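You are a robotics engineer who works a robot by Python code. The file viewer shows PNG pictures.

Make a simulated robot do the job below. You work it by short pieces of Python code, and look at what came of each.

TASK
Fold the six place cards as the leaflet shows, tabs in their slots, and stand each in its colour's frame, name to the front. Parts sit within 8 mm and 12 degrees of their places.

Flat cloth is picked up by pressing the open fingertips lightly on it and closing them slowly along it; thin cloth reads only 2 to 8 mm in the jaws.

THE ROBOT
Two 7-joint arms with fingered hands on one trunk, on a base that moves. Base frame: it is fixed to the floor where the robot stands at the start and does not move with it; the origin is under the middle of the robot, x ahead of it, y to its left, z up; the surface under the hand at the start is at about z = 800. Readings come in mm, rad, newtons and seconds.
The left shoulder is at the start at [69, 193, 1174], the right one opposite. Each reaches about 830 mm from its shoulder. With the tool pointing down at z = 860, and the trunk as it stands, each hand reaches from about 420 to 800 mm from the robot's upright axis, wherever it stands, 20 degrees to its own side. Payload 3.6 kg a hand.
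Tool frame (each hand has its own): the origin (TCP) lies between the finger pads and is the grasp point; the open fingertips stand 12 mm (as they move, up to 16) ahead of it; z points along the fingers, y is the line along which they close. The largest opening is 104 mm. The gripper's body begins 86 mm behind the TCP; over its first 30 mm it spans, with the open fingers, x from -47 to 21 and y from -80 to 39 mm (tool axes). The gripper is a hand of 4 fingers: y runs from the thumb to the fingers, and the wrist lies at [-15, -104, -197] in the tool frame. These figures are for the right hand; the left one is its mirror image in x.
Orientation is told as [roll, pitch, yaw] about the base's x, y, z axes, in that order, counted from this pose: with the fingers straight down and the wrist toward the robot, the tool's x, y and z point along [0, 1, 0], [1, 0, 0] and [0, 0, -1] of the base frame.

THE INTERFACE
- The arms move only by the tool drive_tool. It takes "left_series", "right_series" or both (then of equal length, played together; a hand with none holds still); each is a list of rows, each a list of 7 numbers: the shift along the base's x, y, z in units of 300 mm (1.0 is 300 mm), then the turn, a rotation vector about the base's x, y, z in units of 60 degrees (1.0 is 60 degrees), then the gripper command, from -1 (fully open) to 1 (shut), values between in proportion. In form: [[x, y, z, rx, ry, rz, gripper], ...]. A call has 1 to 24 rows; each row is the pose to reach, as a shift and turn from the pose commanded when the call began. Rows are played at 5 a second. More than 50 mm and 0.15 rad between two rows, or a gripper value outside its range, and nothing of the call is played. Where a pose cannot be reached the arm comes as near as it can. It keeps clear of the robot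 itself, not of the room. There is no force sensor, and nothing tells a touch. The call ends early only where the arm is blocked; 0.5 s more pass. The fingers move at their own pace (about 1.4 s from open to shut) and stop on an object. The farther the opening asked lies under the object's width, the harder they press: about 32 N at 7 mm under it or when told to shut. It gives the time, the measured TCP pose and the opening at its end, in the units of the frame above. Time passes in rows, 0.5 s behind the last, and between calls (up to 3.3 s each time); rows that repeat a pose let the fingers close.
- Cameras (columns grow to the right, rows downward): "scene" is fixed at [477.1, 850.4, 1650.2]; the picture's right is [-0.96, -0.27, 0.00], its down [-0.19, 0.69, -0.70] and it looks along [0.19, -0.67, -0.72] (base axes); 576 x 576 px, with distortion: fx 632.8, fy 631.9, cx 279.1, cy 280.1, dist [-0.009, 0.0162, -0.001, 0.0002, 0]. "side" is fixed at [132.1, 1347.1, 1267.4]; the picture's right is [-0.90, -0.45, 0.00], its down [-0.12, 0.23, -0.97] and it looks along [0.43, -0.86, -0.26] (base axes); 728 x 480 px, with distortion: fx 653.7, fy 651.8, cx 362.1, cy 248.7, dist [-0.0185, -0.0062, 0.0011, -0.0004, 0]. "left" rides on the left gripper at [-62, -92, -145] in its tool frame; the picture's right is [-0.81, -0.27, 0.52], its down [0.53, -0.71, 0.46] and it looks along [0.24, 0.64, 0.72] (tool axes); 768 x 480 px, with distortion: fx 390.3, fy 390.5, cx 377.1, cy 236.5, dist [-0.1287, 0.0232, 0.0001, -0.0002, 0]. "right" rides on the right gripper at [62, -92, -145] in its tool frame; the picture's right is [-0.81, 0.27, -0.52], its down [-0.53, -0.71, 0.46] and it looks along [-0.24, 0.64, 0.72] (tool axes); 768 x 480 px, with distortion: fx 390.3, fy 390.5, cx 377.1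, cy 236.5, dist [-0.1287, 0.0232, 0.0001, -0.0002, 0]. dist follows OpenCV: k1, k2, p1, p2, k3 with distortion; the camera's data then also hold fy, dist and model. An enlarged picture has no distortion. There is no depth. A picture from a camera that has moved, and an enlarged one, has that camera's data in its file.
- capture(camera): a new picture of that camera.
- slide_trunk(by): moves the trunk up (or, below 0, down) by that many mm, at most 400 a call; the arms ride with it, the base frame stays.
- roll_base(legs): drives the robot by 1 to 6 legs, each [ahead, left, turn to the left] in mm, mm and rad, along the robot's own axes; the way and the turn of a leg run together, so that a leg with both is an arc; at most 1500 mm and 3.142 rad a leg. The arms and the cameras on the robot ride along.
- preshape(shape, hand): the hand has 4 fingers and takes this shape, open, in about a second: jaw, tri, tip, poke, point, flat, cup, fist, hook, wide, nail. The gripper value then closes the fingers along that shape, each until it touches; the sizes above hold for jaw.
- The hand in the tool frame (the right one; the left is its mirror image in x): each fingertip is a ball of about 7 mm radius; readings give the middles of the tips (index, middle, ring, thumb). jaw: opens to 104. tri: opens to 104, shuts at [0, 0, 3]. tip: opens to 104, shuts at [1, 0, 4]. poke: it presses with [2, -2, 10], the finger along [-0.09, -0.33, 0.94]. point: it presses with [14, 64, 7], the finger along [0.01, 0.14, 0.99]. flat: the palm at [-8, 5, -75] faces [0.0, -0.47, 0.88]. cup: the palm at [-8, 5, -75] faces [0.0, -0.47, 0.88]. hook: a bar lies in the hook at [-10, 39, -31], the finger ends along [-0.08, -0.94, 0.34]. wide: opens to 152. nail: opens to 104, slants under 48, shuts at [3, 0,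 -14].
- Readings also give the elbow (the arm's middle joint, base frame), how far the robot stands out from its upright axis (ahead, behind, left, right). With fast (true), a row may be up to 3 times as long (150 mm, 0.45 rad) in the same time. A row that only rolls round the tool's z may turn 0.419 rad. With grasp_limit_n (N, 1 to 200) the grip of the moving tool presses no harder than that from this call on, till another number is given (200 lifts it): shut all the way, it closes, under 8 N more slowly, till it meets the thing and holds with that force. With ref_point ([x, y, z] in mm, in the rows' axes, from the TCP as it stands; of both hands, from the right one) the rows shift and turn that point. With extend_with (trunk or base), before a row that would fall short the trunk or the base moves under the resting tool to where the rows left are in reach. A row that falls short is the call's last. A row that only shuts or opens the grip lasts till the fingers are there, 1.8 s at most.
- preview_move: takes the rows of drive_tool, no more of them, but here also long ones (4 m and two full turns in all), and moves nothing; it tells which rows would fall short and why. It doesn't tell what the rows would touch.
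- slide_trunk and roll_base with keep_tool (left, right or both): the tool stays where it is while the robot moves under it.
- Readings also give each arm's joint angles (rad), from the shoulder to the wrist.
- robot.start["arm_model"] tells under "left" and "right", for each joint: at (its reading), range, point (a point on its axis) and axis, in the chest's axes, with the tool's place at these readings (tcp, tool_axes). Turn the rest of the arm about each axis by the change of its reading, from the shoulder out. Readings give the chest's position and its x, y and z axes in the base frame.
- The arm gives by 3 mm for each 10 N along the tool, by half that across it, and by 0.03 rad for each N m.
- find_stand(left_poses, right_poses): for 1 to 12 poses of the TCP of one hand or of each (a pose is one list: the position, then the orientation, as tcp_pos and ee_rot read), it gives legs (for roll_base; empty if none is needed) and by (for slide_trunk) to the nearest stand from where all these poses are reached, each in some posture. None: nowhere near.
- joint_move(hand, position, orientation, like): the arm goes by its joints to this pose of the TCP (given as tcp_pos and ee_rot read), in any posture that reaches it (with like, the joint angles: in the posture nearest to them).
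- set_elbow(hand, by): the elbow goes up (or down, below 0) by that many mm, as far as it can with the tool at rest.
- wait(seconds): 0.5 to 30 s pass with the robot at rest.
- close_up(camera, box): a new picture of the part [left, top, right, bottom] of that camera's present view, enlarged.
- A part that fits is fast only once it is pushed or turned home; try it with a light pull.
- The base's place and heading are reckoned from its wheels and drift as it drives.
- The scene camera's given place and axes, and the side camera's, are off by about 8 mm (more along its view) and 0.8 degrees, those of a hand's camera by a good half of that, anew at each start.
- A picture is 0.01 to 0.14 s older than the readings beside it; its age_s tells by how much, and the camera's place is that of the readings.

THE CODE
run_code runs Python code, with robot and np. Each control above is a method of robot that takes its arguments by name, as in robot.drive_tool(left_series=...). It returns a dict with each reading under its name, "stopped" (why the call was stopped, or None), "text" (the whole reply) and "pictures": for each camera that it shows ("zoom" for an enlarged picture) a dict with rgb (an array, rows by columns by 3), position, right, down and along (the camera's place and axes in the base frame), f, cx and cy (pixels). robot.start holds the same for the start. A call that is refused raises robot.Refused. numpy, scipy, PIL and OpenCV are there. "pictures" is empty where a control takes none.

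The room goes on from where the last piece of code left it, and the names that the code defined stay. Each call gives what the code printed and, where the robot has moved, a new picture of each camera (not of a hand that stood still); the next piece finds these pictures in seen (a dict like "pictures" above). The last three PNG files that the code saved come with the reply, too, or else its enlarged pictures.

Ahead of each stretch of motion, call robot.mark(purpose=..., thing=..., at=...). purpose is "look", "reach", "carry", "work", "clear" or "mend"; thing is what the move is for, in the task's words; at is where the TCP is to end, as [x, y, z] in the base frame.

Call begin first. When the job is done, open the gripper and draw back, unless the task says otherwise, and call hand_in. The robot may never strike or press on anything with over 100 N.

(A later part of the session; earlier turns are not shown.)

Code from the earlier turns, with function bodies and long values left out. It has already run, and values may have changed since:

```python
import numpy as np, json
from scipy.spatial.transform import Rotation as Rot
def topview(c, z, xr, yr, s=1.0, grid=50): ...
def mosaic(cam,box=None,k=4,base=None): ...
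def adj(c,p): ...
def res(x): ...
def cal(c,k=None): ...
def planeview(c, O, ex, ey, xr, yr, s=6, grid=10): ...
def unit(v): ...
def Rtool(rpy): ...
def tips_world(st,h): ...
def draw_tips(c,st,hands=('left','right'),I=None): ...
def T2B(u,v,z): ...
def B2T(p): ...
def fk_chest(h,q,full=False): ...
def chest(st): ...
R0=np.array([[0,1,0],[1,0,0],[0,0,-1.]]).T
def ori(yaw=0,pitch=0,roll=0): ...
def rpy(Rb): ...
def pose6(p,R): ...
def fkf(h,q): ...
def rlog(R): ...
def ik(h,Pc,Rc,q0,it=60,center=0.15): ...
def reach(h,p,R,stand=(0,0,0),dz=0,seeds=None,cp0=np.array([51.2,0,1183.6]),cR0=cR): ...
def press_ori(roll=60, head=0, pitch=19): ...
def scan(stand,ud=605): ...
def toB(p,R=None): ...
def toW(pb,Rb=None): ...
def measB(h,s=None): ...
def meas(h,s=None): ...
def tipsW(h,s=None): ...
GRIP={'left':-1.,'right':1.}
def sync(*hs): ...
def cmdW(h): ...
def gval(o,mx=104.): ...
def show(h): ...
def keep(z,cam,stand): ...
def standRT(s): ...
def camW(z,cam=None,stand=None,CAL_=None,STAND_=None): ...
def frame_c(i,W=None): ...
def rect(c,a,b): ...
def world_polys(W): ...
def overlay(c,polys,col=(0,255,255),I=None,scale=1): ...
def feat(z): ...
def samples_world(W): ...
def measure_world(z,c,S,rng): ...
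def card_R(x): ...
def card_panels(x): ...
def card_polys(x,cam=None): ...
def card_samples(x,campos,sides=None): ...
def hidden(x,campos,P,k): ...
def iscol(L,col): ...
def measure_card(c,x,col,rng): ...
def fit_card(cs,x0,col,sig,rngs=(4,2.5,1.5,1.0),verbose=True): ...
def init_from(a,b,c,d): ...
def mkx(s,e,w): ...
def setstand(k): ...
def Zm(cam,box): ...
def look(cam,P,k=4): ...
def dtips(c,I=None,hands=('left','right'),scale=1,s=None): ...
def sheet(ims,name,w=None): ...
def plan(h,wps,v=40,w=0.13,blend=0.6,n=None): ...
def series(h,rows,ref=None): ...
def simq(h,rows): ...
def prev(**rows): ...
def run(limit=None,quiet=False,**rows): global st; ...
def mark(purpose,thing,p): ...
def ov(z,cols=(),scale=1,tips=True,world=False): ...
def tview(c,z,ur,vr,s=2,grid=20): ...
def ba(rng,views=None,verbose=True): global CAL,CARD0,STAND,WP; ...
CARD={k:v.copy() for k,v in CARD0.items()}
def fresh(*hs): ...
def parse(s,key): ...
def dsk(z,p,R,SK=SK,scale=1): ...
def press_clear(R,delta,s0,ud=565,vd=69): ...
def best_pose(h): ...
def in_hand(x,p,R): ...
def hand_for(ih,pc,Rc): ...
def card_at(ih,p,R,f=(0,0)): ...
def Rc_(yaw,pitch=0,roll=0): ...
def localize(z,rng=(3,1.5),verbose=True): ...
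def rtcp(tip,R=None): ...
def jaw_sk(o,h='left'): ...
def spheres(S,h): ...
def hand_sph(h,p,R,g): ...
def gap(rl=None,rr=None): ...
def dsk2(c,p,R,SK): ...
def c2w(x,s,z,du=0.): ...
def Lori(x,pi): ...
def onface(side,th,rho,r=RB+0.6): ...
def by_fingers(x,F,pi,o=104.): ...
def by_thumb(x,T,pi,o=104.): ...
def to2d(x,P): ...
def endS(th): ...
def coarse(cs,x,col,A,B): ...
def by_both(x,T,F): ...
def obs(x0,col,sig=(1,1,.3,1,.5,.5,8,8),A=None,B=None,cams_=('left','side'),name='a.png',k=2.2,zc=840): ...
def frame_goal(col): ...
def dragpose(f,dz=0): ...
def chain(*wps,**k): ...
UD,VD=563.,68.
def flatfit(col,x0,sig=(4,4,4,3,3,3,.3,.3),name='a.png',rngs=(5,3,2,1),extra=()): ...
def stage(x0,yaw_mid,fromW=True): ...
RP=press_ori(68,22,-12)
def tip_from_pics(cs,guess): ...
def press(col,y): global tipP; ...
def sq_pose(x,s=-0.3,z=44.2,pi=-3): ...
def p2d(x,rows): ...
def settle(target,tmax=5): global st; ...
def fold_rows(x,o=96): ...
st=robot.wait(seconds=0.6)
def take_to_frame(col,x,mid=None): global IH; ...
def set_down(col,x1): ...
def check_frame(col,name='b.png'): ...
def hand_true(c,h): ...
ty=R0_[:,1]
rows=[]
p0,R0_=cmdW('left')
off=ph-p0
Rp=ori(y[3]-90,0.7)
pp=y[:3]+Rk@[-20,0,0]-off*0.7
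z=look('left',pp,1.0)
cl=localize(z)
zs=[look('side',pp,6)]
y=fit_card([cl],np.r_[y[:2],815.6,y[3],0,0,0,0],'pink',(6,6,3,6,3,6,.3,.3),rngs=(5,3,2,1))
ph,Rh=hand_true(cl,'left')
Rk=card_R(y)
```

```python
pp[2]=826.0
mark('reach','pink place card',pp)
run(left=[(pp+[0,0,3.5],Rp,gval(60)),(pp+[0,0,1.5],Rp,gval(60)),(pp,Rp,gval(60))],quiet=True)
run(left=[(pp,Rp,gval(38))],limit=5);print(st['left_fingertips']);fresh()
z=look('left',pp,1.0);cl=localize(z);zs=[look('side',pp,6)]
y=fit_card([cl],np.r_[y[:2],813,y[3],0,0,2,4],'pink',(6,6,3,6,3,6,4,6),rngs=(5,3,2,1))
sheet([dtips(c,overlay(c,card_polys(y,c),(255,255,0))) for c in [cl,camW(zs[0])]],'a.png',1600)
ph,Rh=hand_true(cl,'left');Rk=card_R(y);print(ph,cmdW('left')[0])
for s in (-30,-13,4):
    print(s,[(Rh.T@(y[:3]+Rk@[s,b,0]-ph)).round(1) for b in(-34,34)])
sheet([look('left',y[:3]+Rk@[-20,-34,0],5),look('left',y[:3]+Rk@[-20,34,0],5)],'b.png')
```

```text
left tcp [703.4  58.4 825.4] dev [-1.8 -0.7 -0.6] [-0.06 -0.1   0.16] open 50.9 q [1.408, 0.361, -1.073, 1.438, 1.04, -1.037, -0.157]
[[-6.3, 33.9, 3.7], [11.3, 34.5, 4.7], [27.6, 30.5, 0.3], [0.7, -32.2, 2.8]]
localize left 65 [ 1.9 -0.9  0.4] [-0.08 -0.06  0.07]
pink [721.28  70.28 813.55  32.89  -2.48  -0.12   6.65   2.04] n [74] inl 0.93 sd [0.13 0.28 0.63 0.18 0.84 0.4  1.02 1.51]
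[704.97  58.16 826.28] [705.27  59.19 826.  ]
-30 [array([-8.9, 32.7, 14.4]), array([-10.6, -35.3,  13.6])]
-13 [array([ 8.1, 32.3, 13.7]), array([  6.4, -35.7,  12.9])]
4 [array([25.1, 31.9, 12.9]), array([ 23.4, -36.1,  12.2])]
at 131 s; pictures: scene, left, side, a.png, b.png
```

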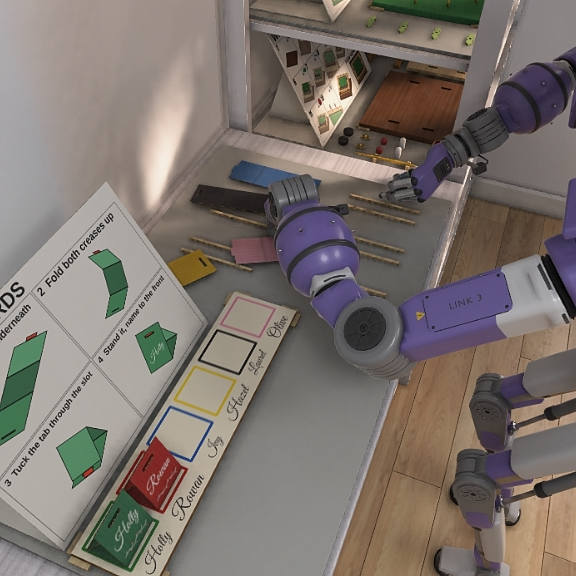

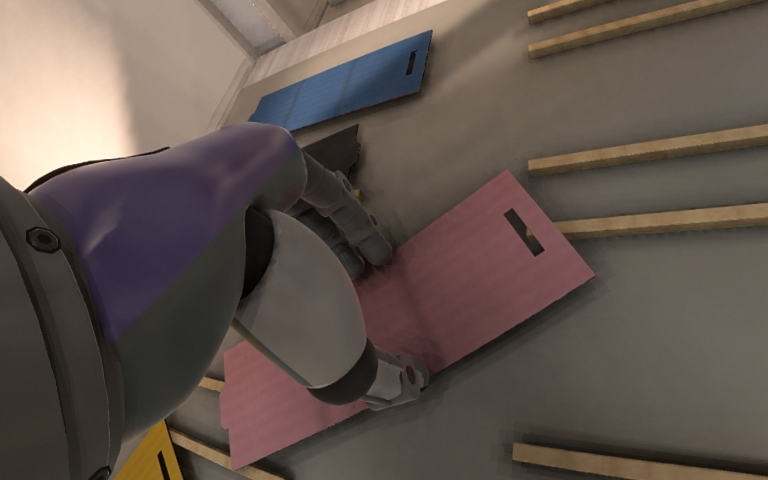

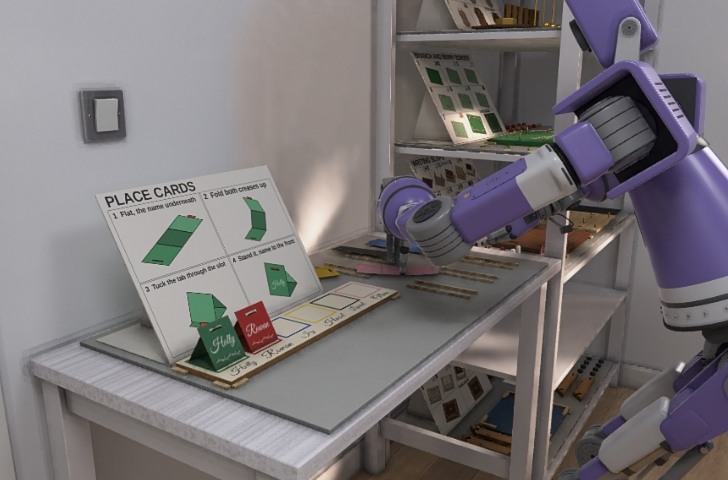

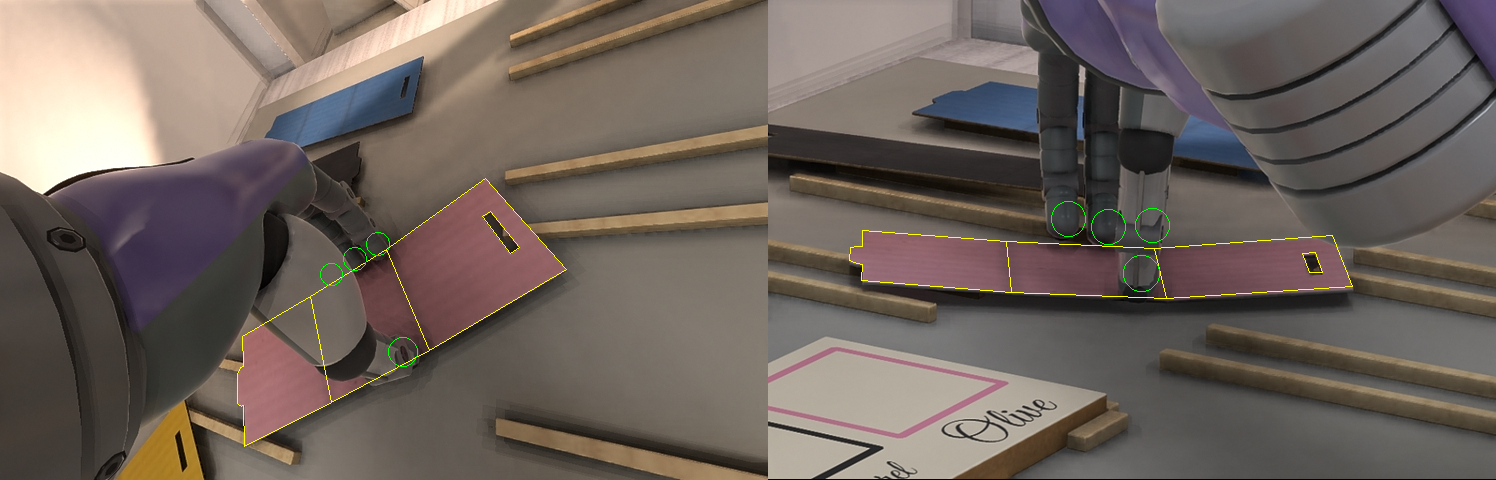

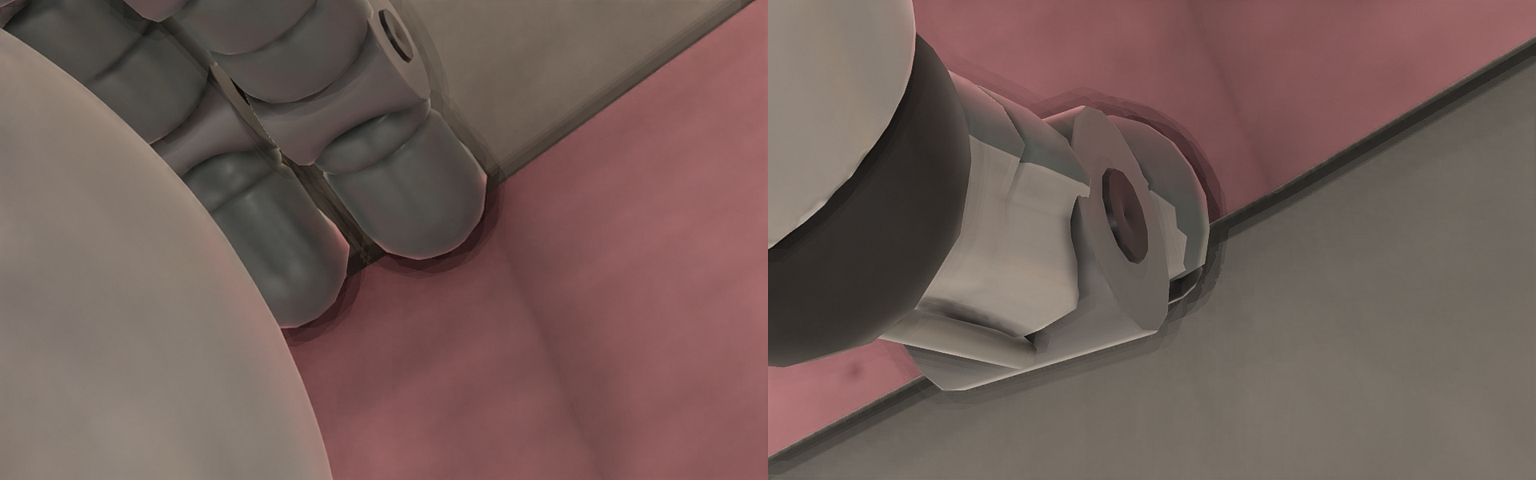

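```python
IH=in_hand(y,*cmdW('left'))
mark('carry','pink place card',[UD,88,829])
run(left=plan('left',[(pp+[0,0,7],Rp,None,4),(pp+[0,0,20],Rp,None,10)]))
fresh();print(st['left_fingertips'])
z=look('left',pp,1.0);cl=localize(z);zs=[look('side',pp,6)]
y=fit_card([cl],card_at(IH,*cmdW('left'),f=(2,1)),'pink',(6,6,3,6,3,6,4,6),rngs=(5,3,2,1))
sheet([dtips(c,overlay(c,card_polys(y,c),(255,255,0))) for c in [cl,camW(zs[0])]],'a.png',1600)
```

```text
left tcp [702.8  60.2 843.7] dev [-2.4  1.  -2.3] [-0.06 -0.1   0.16] open 48.8 q [1.431, 0.372, -1.059, 1.477, 1.049, -1.077, -0.134]
[[-5.8, 27.9, 3.0], [11.3, 34.5, 4.7], [27.5, 27.2, -0.3], [0.4, -30.7, 3.0]]
localize left 84 [ 1.4 -0.6 -0.3] [-0.1  -0.05  0.28]
pink [721.17  70.89 833.2   33.14  -2.36  -0.27   1.47   1.06] n [72] inl 0.97 sd [0.15 0.26 0.62 0.18 0.84 0.36 0.99 1.57]
at 133 s; pictures: scene, left, side, a.png
```

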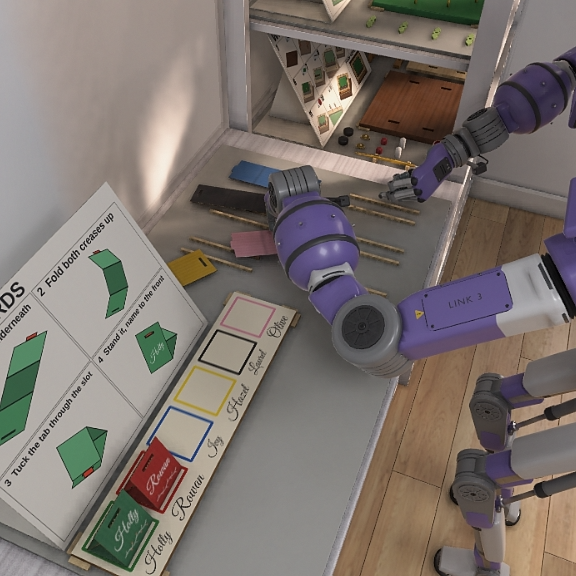

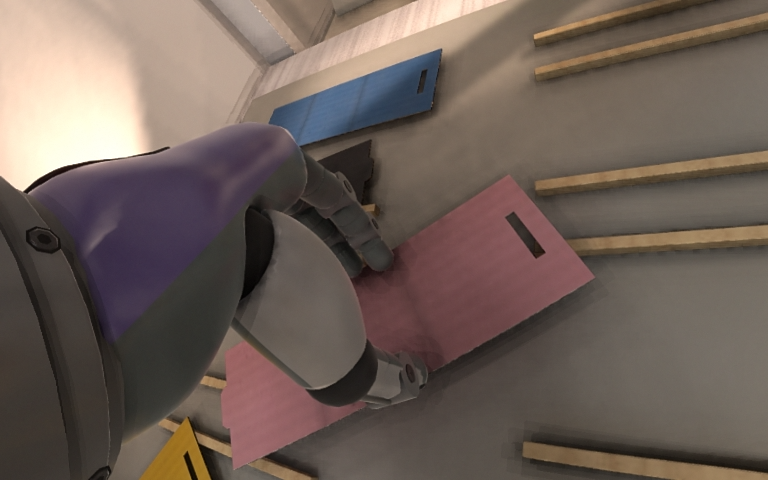

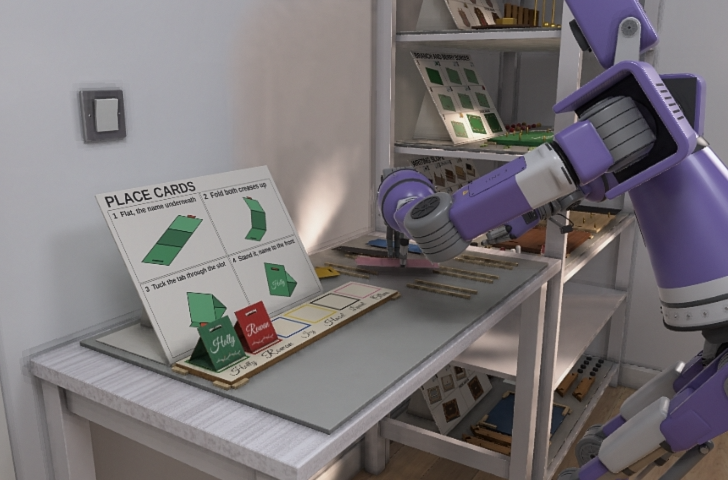

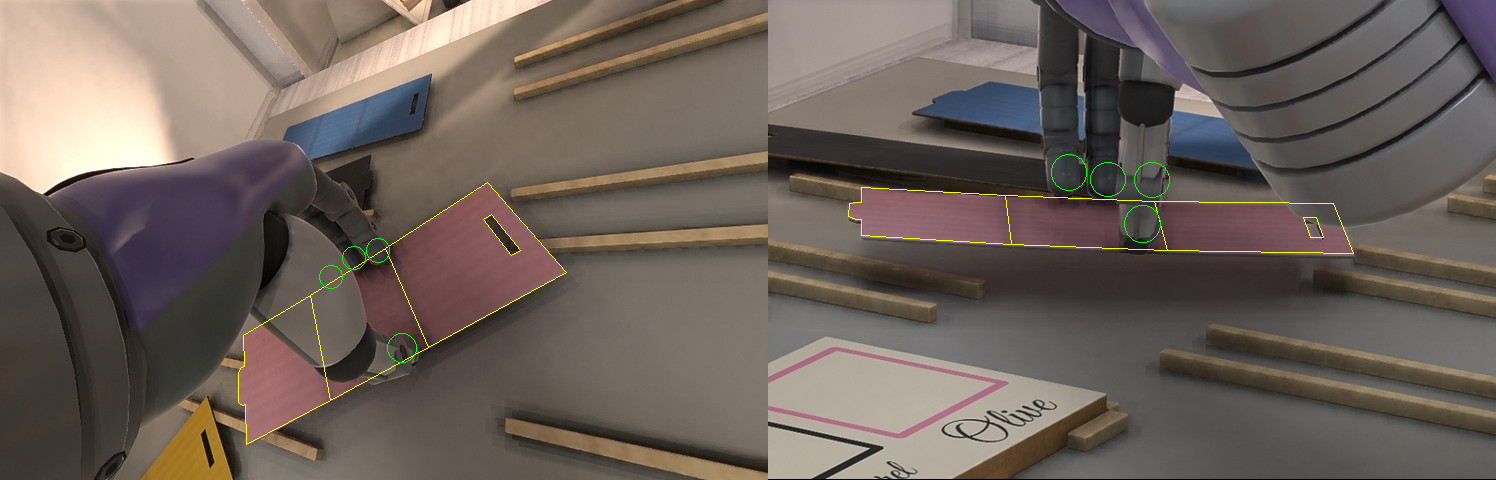

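```python
IH=in_hand(y,*cmdW('left'))
pl,Rl=hand_for(IH,[UD+1,68,815.6],Rc_(-90))
print(pl,Rot.from_matrix(Rl@R0.T).as_euler('ZYX',degrees=True))
rows=plan('left',[([660,72,850],ori(-105,0),None),(pl+[8,0,20],Rl,None),(pl+[0,0,8],Rl,None,10)],v=28,w=0.115)
print(len(rows),min(gap(rows)),simq('left',rows))
prev(left=rows)
```

```text
[562.83  87.17 829.2 ] [178.29  -0.5   -2.37]
22 93 sim left: err 0.0 margin (np.float64(0.17), 6) q [ 1.76  0.15 -1.58  1.21  1.87 -1.78 -2.06] elbow [ 509.  298. 1083.]
sim left: err 0.0 margin (np.float64(0.17), 6) q [ 1.76  0.15 -1.58  1.21  1.87 -1.78 -2.06] elbow [ 509.  298. 1083.]
22 rows: every row is in reach | left fingertips at the last pose, as now bent (base frame): [[541.0, 38.0, 834.0], [532.0, 22.0, 832.0], [537.0, 5.0, 836.0], [598.0, 24.0, 833.0]]
at 133 s; pictures: scene, side
```

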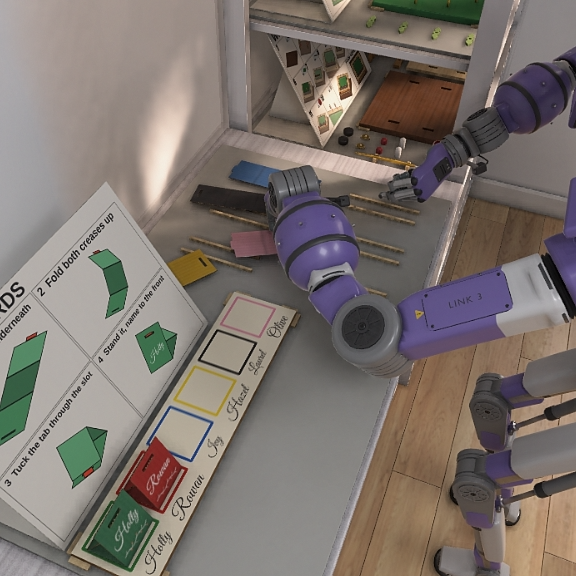

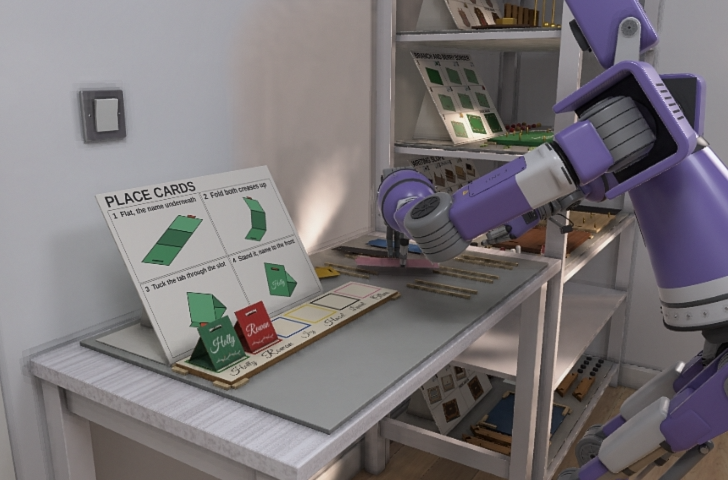

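```python
mark('carry','pink place card',pl)
run(left=rows);fresh();print(st['left_fingertips'])
y=flatfit('pink',card_at(IH,*cmdW('left'),f=(1.5,1)),sig=(4,4,4,3,3,3,1,1),extra=('left',))
```

```text
left tcp [559.4  86.6 836.7] dev [-3.4 -0.6 -0.5] [ 0.04 -0.04  0.08] open 48.8 q [1.744, 0.157, -1.557, 1.227, 1.848, -1.792, -2.046]
[[-5.8, 27.9, 3.0], [11.3, 34.5, 4.7], [27.5, 27.2, -0.3], [0.4, -30.7, 3.0]]
localize left 29 [ 0.9 -0.3  0.3] [-0.11 -0.13  0.19]
pink [561.1   68.68 823.37 -89.87  -0.26   0.29   0.43   1.22] n [70, 28, 71] inl 0.95 sd [0.08 0.09 0.16 0.06 0.29 0.16 0.45 0.51]
at 137 s; pictures: scene, left, side, a.png
```

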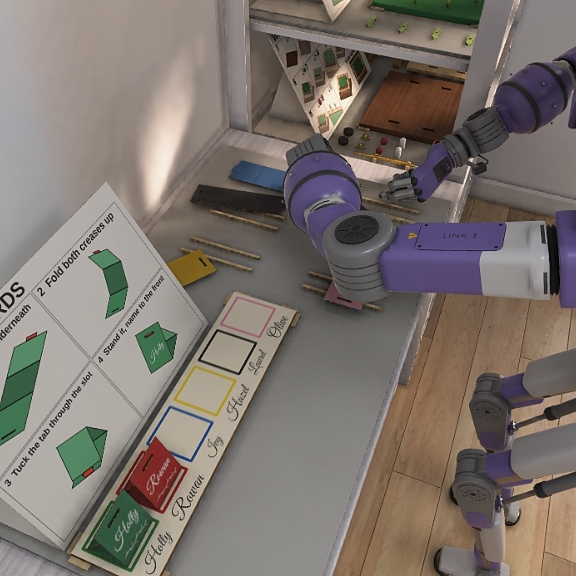

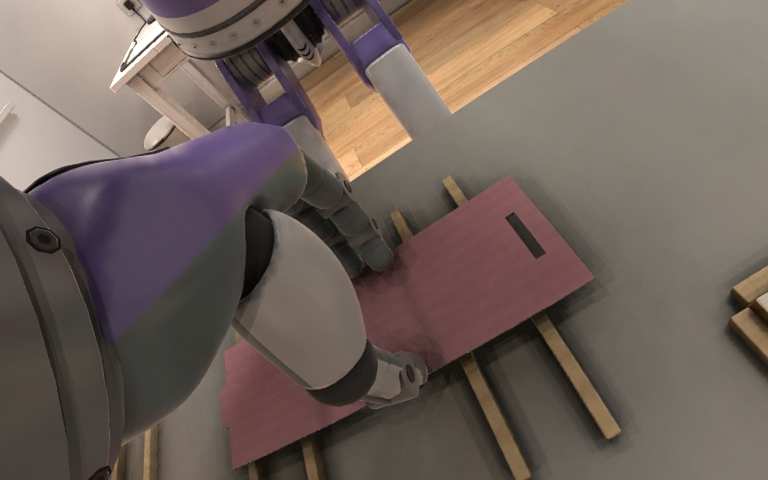

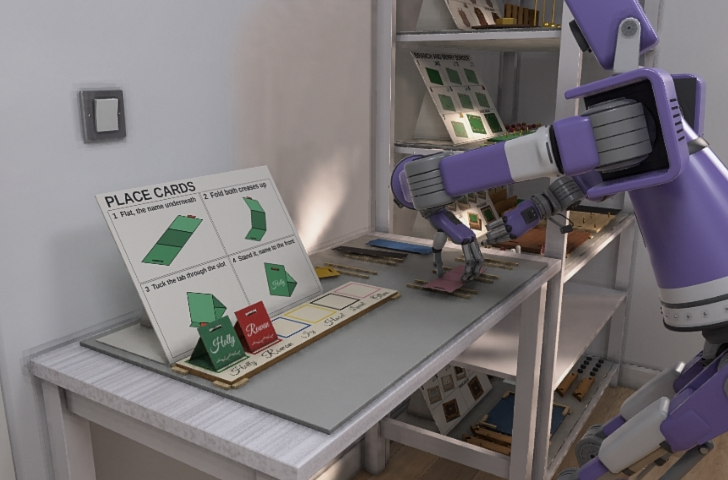

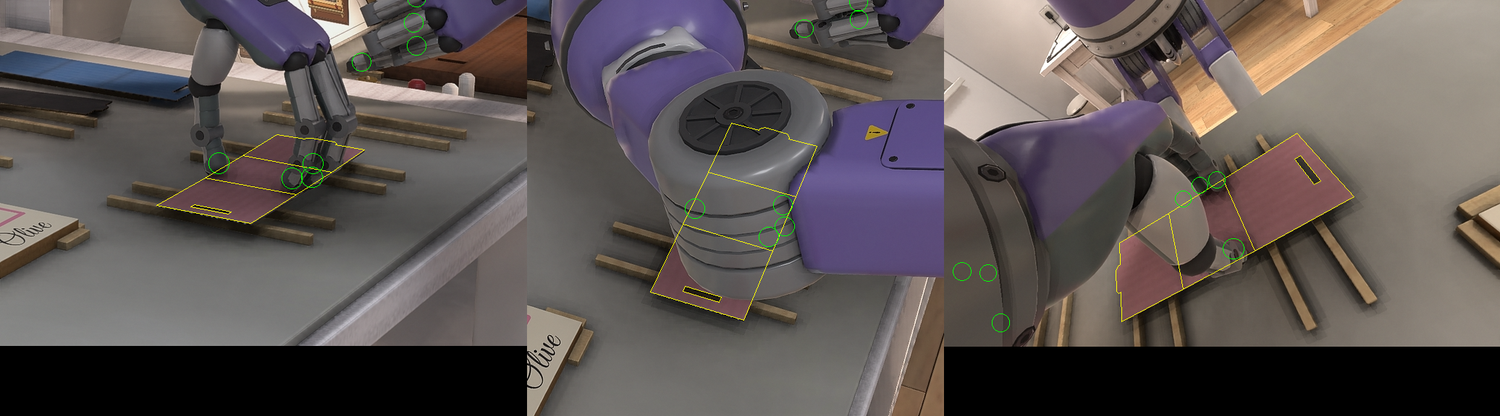

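```python
p,R=cmdW('left');pl=p+[UD-y[0],68-y[1],816.1-y[2]]
mark('carry','pink place card',pl)
run(left=[(pl+[0,0,3.5],R,GRIP['left']),(pl+[0,0,1],R,GRIP['left']),(pl,R,GRIP['left'])],quiet=True)
mark('clear','pink place card',pl+[0,0,3])
run(left=[(pl,R,gval(58)),(pl+[0,0,2],R,gval(70))]);fresh();print(st['left_fingertips'])
y=flatfit('pink',np.r_[UD,68,815.6,-90,0,0,0.5,0.5],sig=(4,4,1,3,1,1,1,1),extra=('left',))
rl,rr=stage(y,-135);print(len(rl),len(rr),gap(rl,rr));print(simq('left',rl),simq('right',rr))
```

```text
left tcp [561.3  87.1 831. ] dev [-3.4  0.6 -0.9] [-0.08  0.02  0.02] open 68.0 q [1.737, 0.148, -1.559, 1.204, 1.84, -1.791, -2.061]
[[-6.0, 40.2, 3.5], [10.8, 41.8, 4.5], [28.2, 41.5, -0.2], [0.2, -42.2, 3.4]]
localize left 35 [ 0.9  1.4 -0.7] [-0.11 -0.1   0.21]
pink [564.2   68.11 815.92 -90.05   0.07   0.24   0.64   0.62] n [68, 33, 73] inl 0.96 sd [0.08 0.1  0.13 0.07 0.27 0.15 0.39 0.5 ]
17 17 [98, 99, 96, 87, 78, 70, 59, 40, 21, 12, 4, 16, 34, 44, 54, 62, 64]
sim left: err 0.0 margin (np.float64(0.22), 6) q [ 2.06  0.17 -1.68  1.65  1.58 -1.28 -0.1 ] elbow [ 521.  304. 1170.] sim right: err 0.0 margin (np.float64(0.06), 4) q [ 0.58  0.81 -0.98  2.29 -0.13 -0.48 -0.73] elbow [ 248. -317.  943.]
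at 140 s; pictures: scene, left, side, a.png
```

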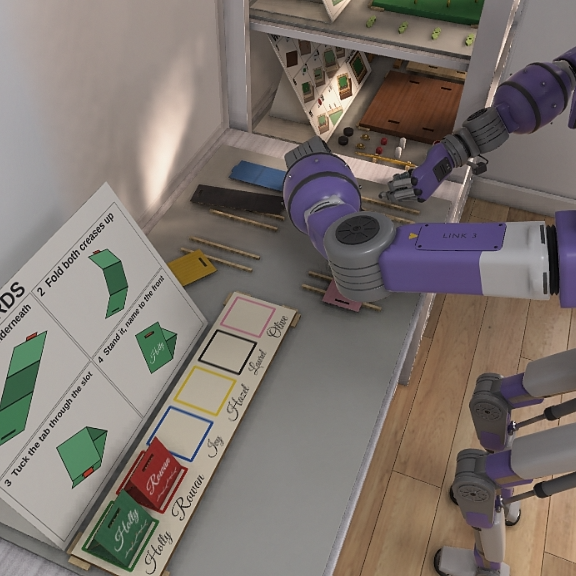

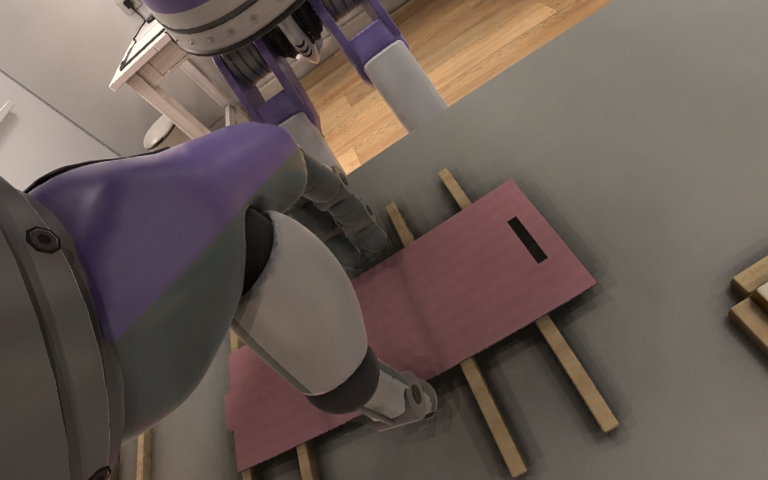

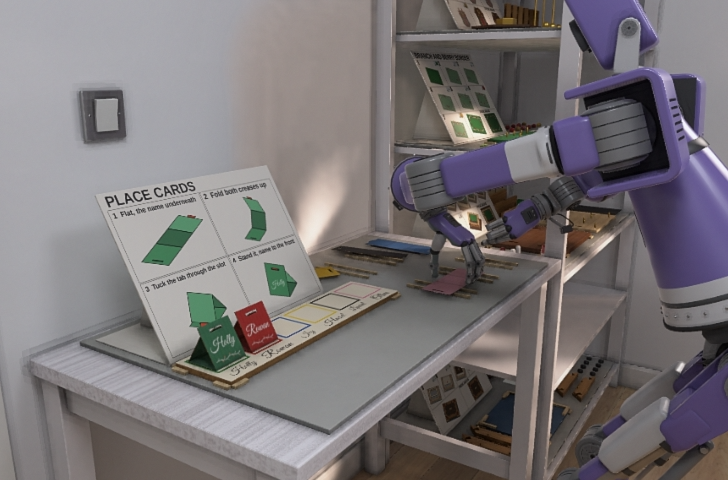

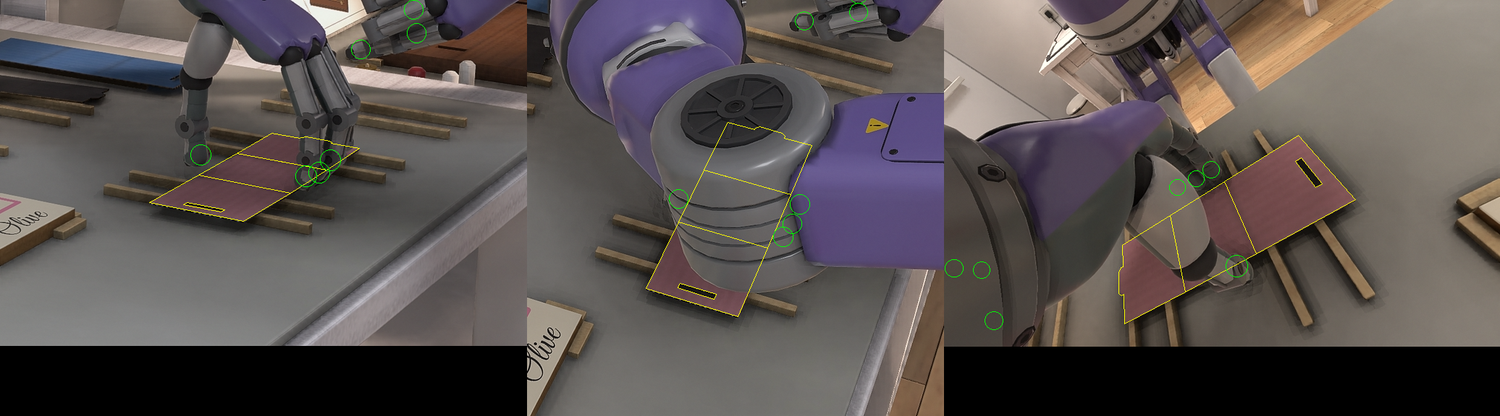

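```python
def stage(x0,yaw_mid,zm=925,dv=5,delay=0):
    p,R=cmdW('left')
    rl=plan('left',[(p+[0,0,28],None,None,22),([x0[0]+8,x0[1]+dv,zm],ori(yaw_mid,-8),gval(86)),(*by_fingers(x0,(100,75),-27)[:2],-1)],v=35,w=0.13)
    tp=np.array([x0[0]-34+8.5,x0[1]+2,816.2])
    rr=plan('right',[(rtcp(tp+[-12,-100,48]),press_ori(63,14,-8),None,22),(rtcp(tp+[-8,-12,32]),RP,None),(rtcp(tp+[0,0,14]),RP,None,12)],v=30)
    rr=[(*cmdW('right'),1.)]*(max(3,len(rl)-len(rr))+delay)+rr
    return rl,rr
for ym,zm,dv,de in((-135,925,5,0),(-135,925,5,2),(-120,925,10,0),(-120,925,10,2),(-110,920,10,2),(-135,940,10,2)):
    rl,rr=stage(y,ym,zm,dv,de);print(ym,zm,dv,de,len(rl),len(rr),gap(rl,rr))
```

```text
-135 925 5 0 16 16 [98, 100, 96, 90, 84, 76, 61, 43, 33, 16, 15, 31, 43, 53, 62, 64]
-135 925 5 2 16 18 [98, 100, 96, 90, 84, 79, 75, 70, 52, 33, 16, 13, 27, 42, 54, 59, 63, 64]
-120 925 10 0 17 17 [98, 99, 97, 92, 88, 84, 77, 63, 48, 41, 30, 19, 30, 46, 53, 62, 64]
-120 925 10 2 17 19 [98, 99, 97, 92, 88, 84, 81, 78, 75, 62, 51, 31, 18, 28, 44, 54, 59, 63, 64]
-110 920 10 2 17 19 [98, 100, 97, 92, 87, 83, 81, 78, 74, 62, 51, 41, 25, 30, 44, 54, 59, 63, 64]
-135 940 10 2 16 18 [98, 100, 97, 92, 88, 83, 81, 76, 61, 40, 21, 14, 27, 43, 54, 59, 63, 64]
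at 140 s; pictures: none, as the robot has not moved
```

```python
def stage(x0,yaw_mid,zm=925,dv=10,lead=3,zf=75):
    p,R=cmdW('left')
    rl=plan('left',[(p+[0,0,28],None,None,22),([x0[0]+10,x0[1]+dv,zm],ori(yaw_mid,-8),gval(86)),(*by_fingers(x0,(100,zf),-27)[:2],-1)],v=35,w=0.13)
    tp=np.array([x0[0]-34+8.5,x0[1]+2,816.2])
    rr=plan('right',[(rtcp(tp+[-18,-100,42]),press_ori(63,14,-8),None,22),(rtcp(tp+[-10,-12,28]),RP,None),(rtcp(tp+[0,0,14]),RP,None,12)],v=30)
    rr=[(*cmdW('right'),1.)]*lead+rr
    return rl,rr
for ym,zm,dv,le,zf in((-115,925,10,3,75),(-115,925,10,5,75),(-115,925,10,7,75),(-115,925,10,5,85),(-115,925,10,7,85),(-105,925,10,6,85)):
    rl,rr=stage(y,ym,zm,dv,le,zf);print(ym,zm,dv,le,zf,len(rl),len(rr),gap(rl,rr))
```

```text
-115 925 10 3 75 17 14 [98, 99, 97, 89, 73, 54, 40, 35, 23, 19, 32, 43, 55, 55, 58, 63, 64]
-115 925 10 5 75 17 16 [98, 99, 97, 92, 88, 81, 66, 51, 44, 39, 28, 33, 44, 53, 57, 63, 64]
-115 925 10 7 75 17 18 [98, 99, 97, 92, 88, 84, 81, 76, 63, 54, 49, 37, 30, 40, 53, 60, 64, 64]
-115 925 10 5 85 17 16 [98, 99, 97, 92, 88, 81, 66, 51, 44, 39, 28, 33, 45, 56, 61, 67, 69]
-115 925 10 7 85 17 18 [98, 99, 97, 92, 88, 84, 81, 76, 63, 54, 49, 37, 31, 41, 56, 64, 68, 69]
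-105 925 10 6 85 17 17 [98, 100, 97, 92, 87, 84, 78, 64, 52, 46, 39, 33, 40, 53, 60, 66, 69]
at 140 s; pictures: none, as the robot has not moved
```

```python
rl,rr=stage(y,-105,925,10,6,77);print(min(gap(rl,rr)),simq('left',rl),simq('right',rr))
mark('reach','pink place card (middle panel and tab end)',rl[-1][0])
run(left=rl,right=rr);fresh()
y=flatfit('pink',y,sig=(4,4,1,3,1,1,1,1),extra=('left',));print(tipsW('right')[0])
```

```text
33 sim left: err 0.0 margin (np.float64(0.22), 6) q [ 2.05  0.17 -1.67  1.65  1.58 -1.3  -0.1 ] elbow [ 521.  305. 1169.] sim right: err 0.0 margin (np.float64(0.06), 4) q [ 0.58  0.81 -0.98  2.29 -0.12 -0.48 -0.73] elbow [ 248. -316.  943.]
left tcp [559.4  19.7 915.8] dev [-3.2  0.9 -0.1] [-0.01 -0.05  0.02] open 99.1 q [1.974, 0.183, -1.587, 1.669, 1.501, -1.374, -0.087]
right tcp [538.1  68.6 835.4] dev [ 1.1 -0.7  1.6] [ 0.16  0.06 -0.06] open 0.1 q [0.572, 0.822, -0.976, 2.293, -0.126, -0.471, -0.724]
localize left 82 [ 1.7  0.6 -0.5] [-0.03 -0.04 -0.02]
pink [564.35  68.39 815.65 -89.97   0.05   0.37   0.97   0.96] n [73, 55, 79] inl 0.98 sd [0.09 0.11 0.14 0.07 0.27 0.13 0.39 0.49]
[538.93  68.28 832.44]
at 143 s; pictures: scene, right, left, side, a.png
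```

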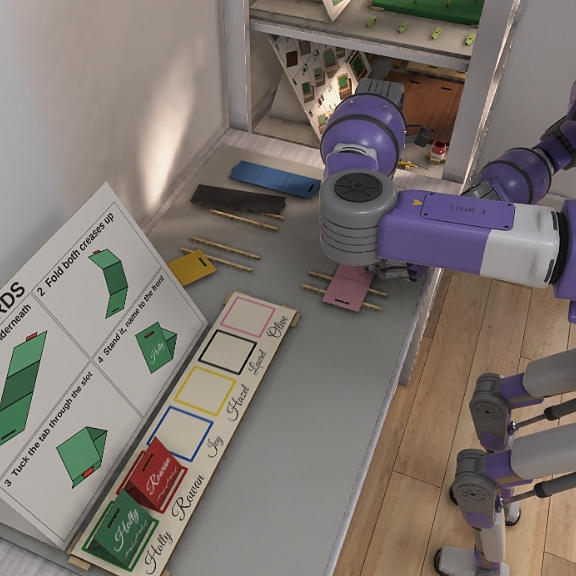

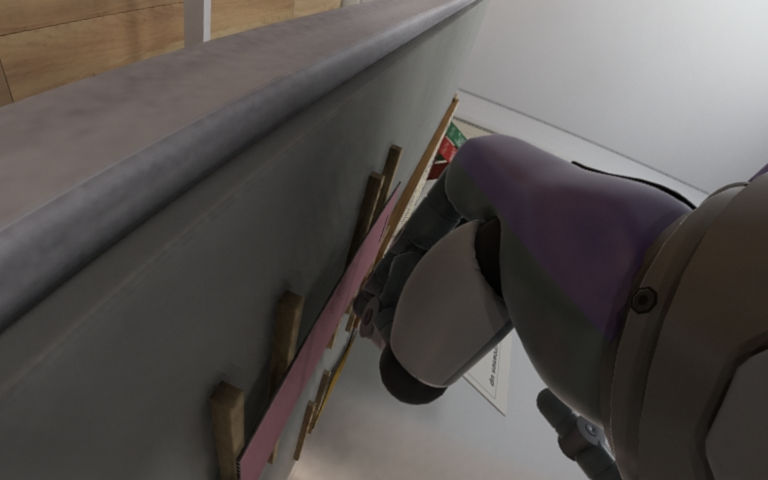

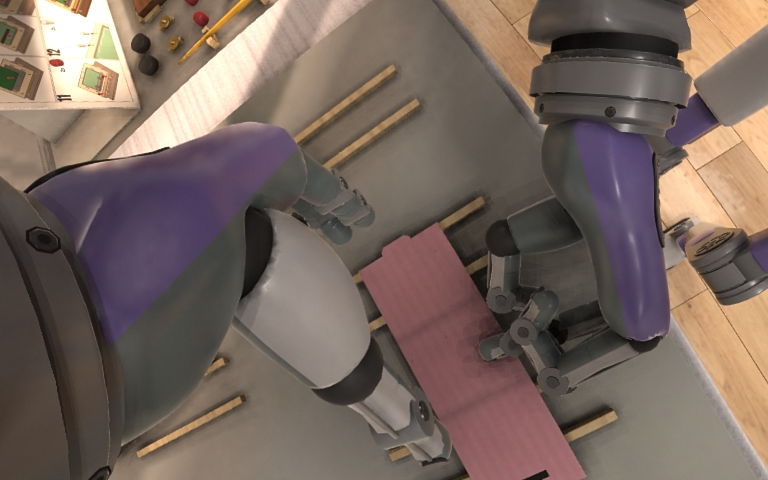

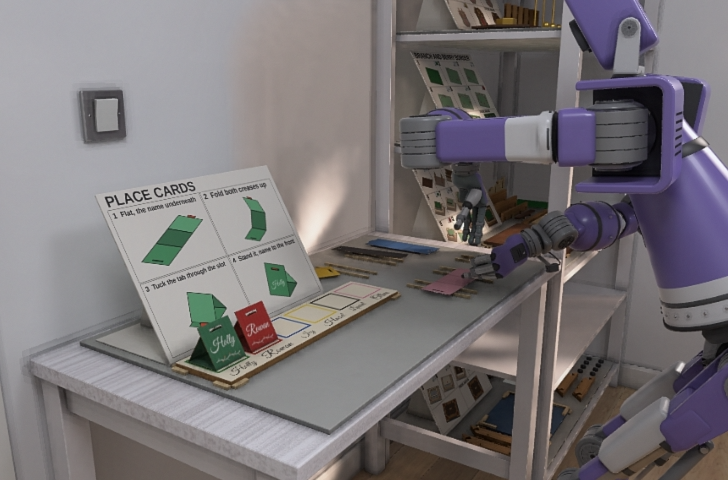

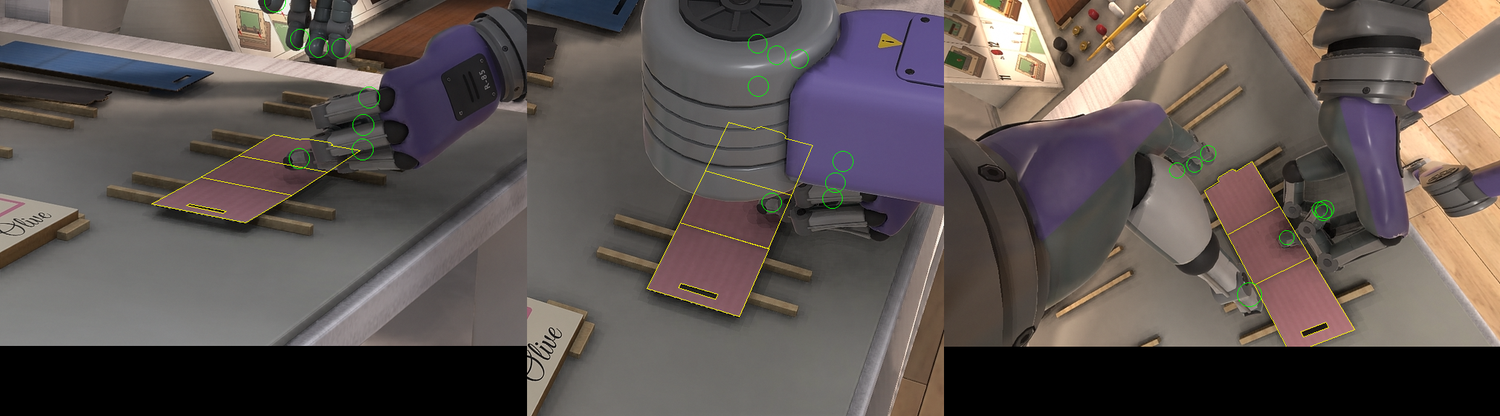

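```python
x=press('pink',y)
rl=fold_rows(x);print(len(rl),gap(rl),simq('left',rl))
```

```text
right tcp [536.8  67.6 821.3] dev [ 1.2 -1.5  5. ] [ 0.42 -0.36  0.03] open 0.1 q [0.539, 0.803, -0.965, 2.243, -0.164, -0.415, -0.723]
[538.82  67.3  816.31] [2.8, 0.1, 2.5]
pink [564.73  68.58 809.19 -89.95   0.32   0.17  42.66  24.57] n [73, 54] inl 0.91 sd [0.09 0.15 0.18 0.08 0.49 0.15 0.65 0.91]
knuckles u [np.float64(514.9), np.float64(512.9), np.float64(515.2)] card edge 530.7
30 [72, 63, 51, 45, 42, 43, 46, 45, 44, 44, 43, 39, 35, 32, 29, 28, 30, 32, 36, 41, 45, 41, 39, 36, 33, 31, 31, 30, 30, 30] sim left: err 0.0 margin (np.float64(0.53), 2) q [ 1.68  0.59 -1.48  1.86  1.44 -0.98 -0.37] elbow [ 465.  429. 1073.]
at 146 s; pictures: scene, right, side, a.png
```

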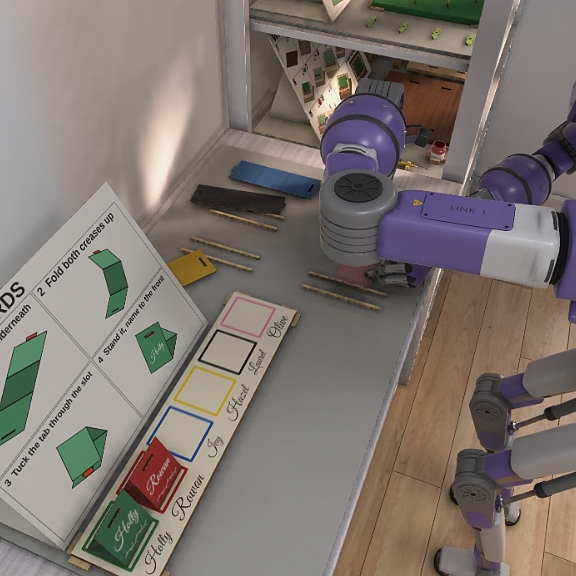

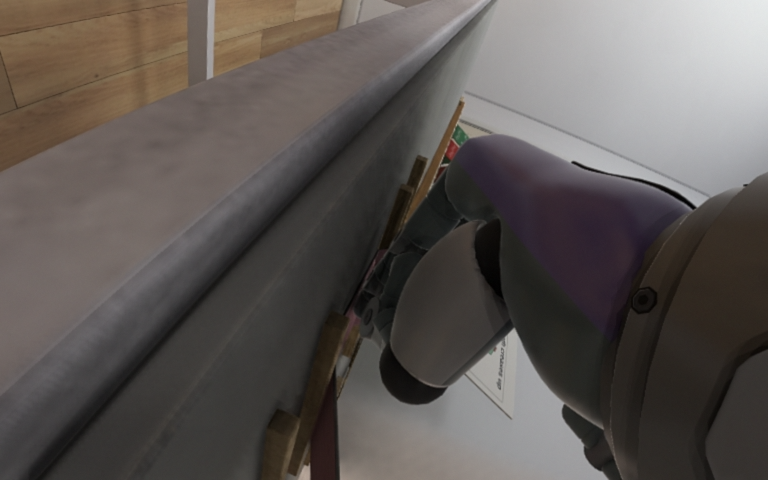

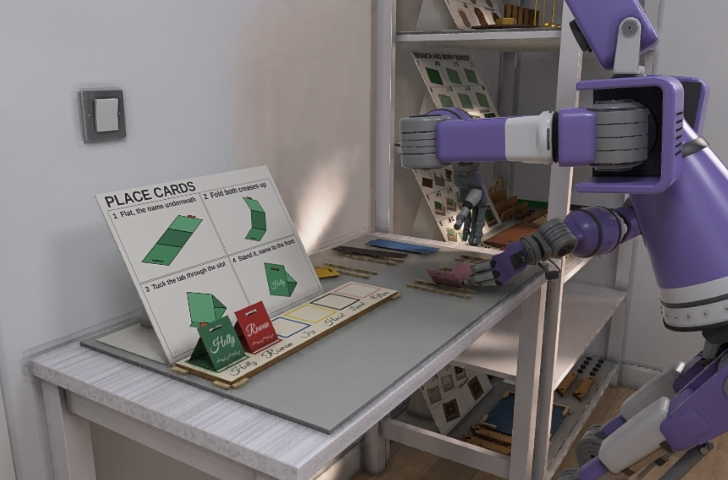

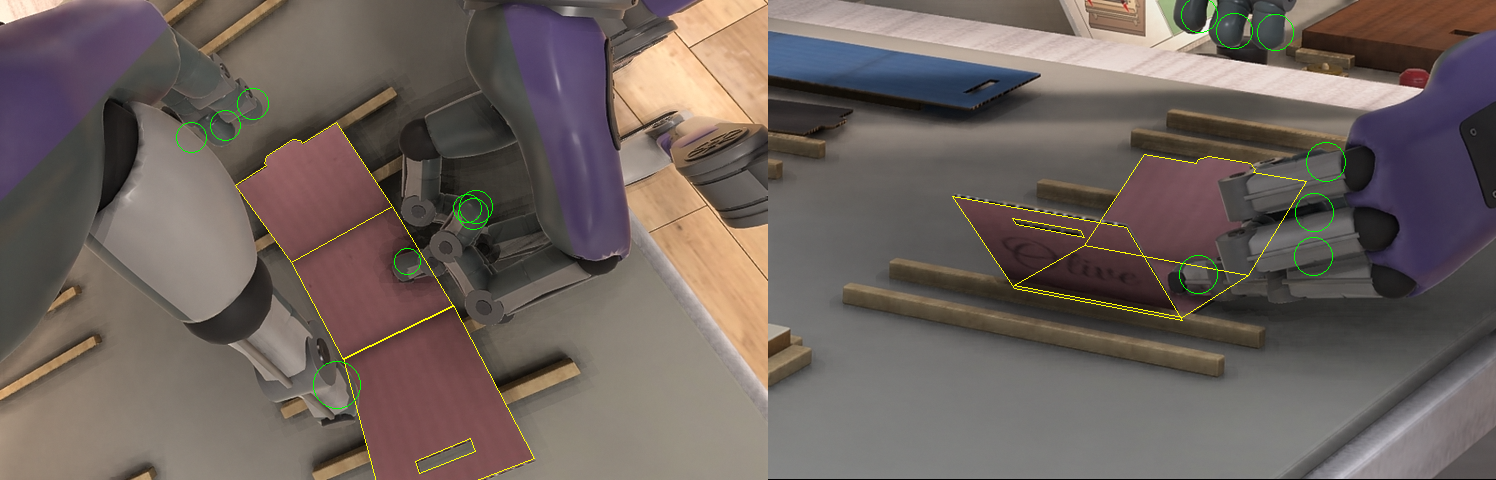

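```python
mark('work','pink place card (fold both panels up)',rl[-1][0])
run(left=rl,limit=8);settle(29.5);fresh()
x1,zs,cs=obs(np.r_[x[:6],105,118],'pink',A=range(90,124,4),B=range(100,140,4),k=2.6,cams_=('left','side','right'))
sheet([look('left',c2w(x,0,52,-12),5),look('side',c2w(x,0,40,0),6)],'b.png')
```

```text
left tcp [559.7  68.7 850.9] dev [-3.5 -0.1 -1.9] [-0.08 -0.11  0.17] open 68.2 q [1.733, 0.599, -1.564, 1.885, 1.45, -0.92, -0.339]
t 155.2 open 18.3; t 155.8 open 13.8; t 156.3 open 13.6; [[-5.7, 10.6, 4.1], [10.9, 10.7, 4.0], [26.9, 9.2, -0.2], [-0.3, -20.9, 3.0]]
pink [564.89  68.23 808.55 -89.89   0.2    0.29 110.98 128.08] n [38, 41, 9] inl 0.94 sd [0.11 0.22 0.21 0.13 0.34 0.13 0.53 0.32]
at 156 s; pictures: scene, left, side, b.png
```

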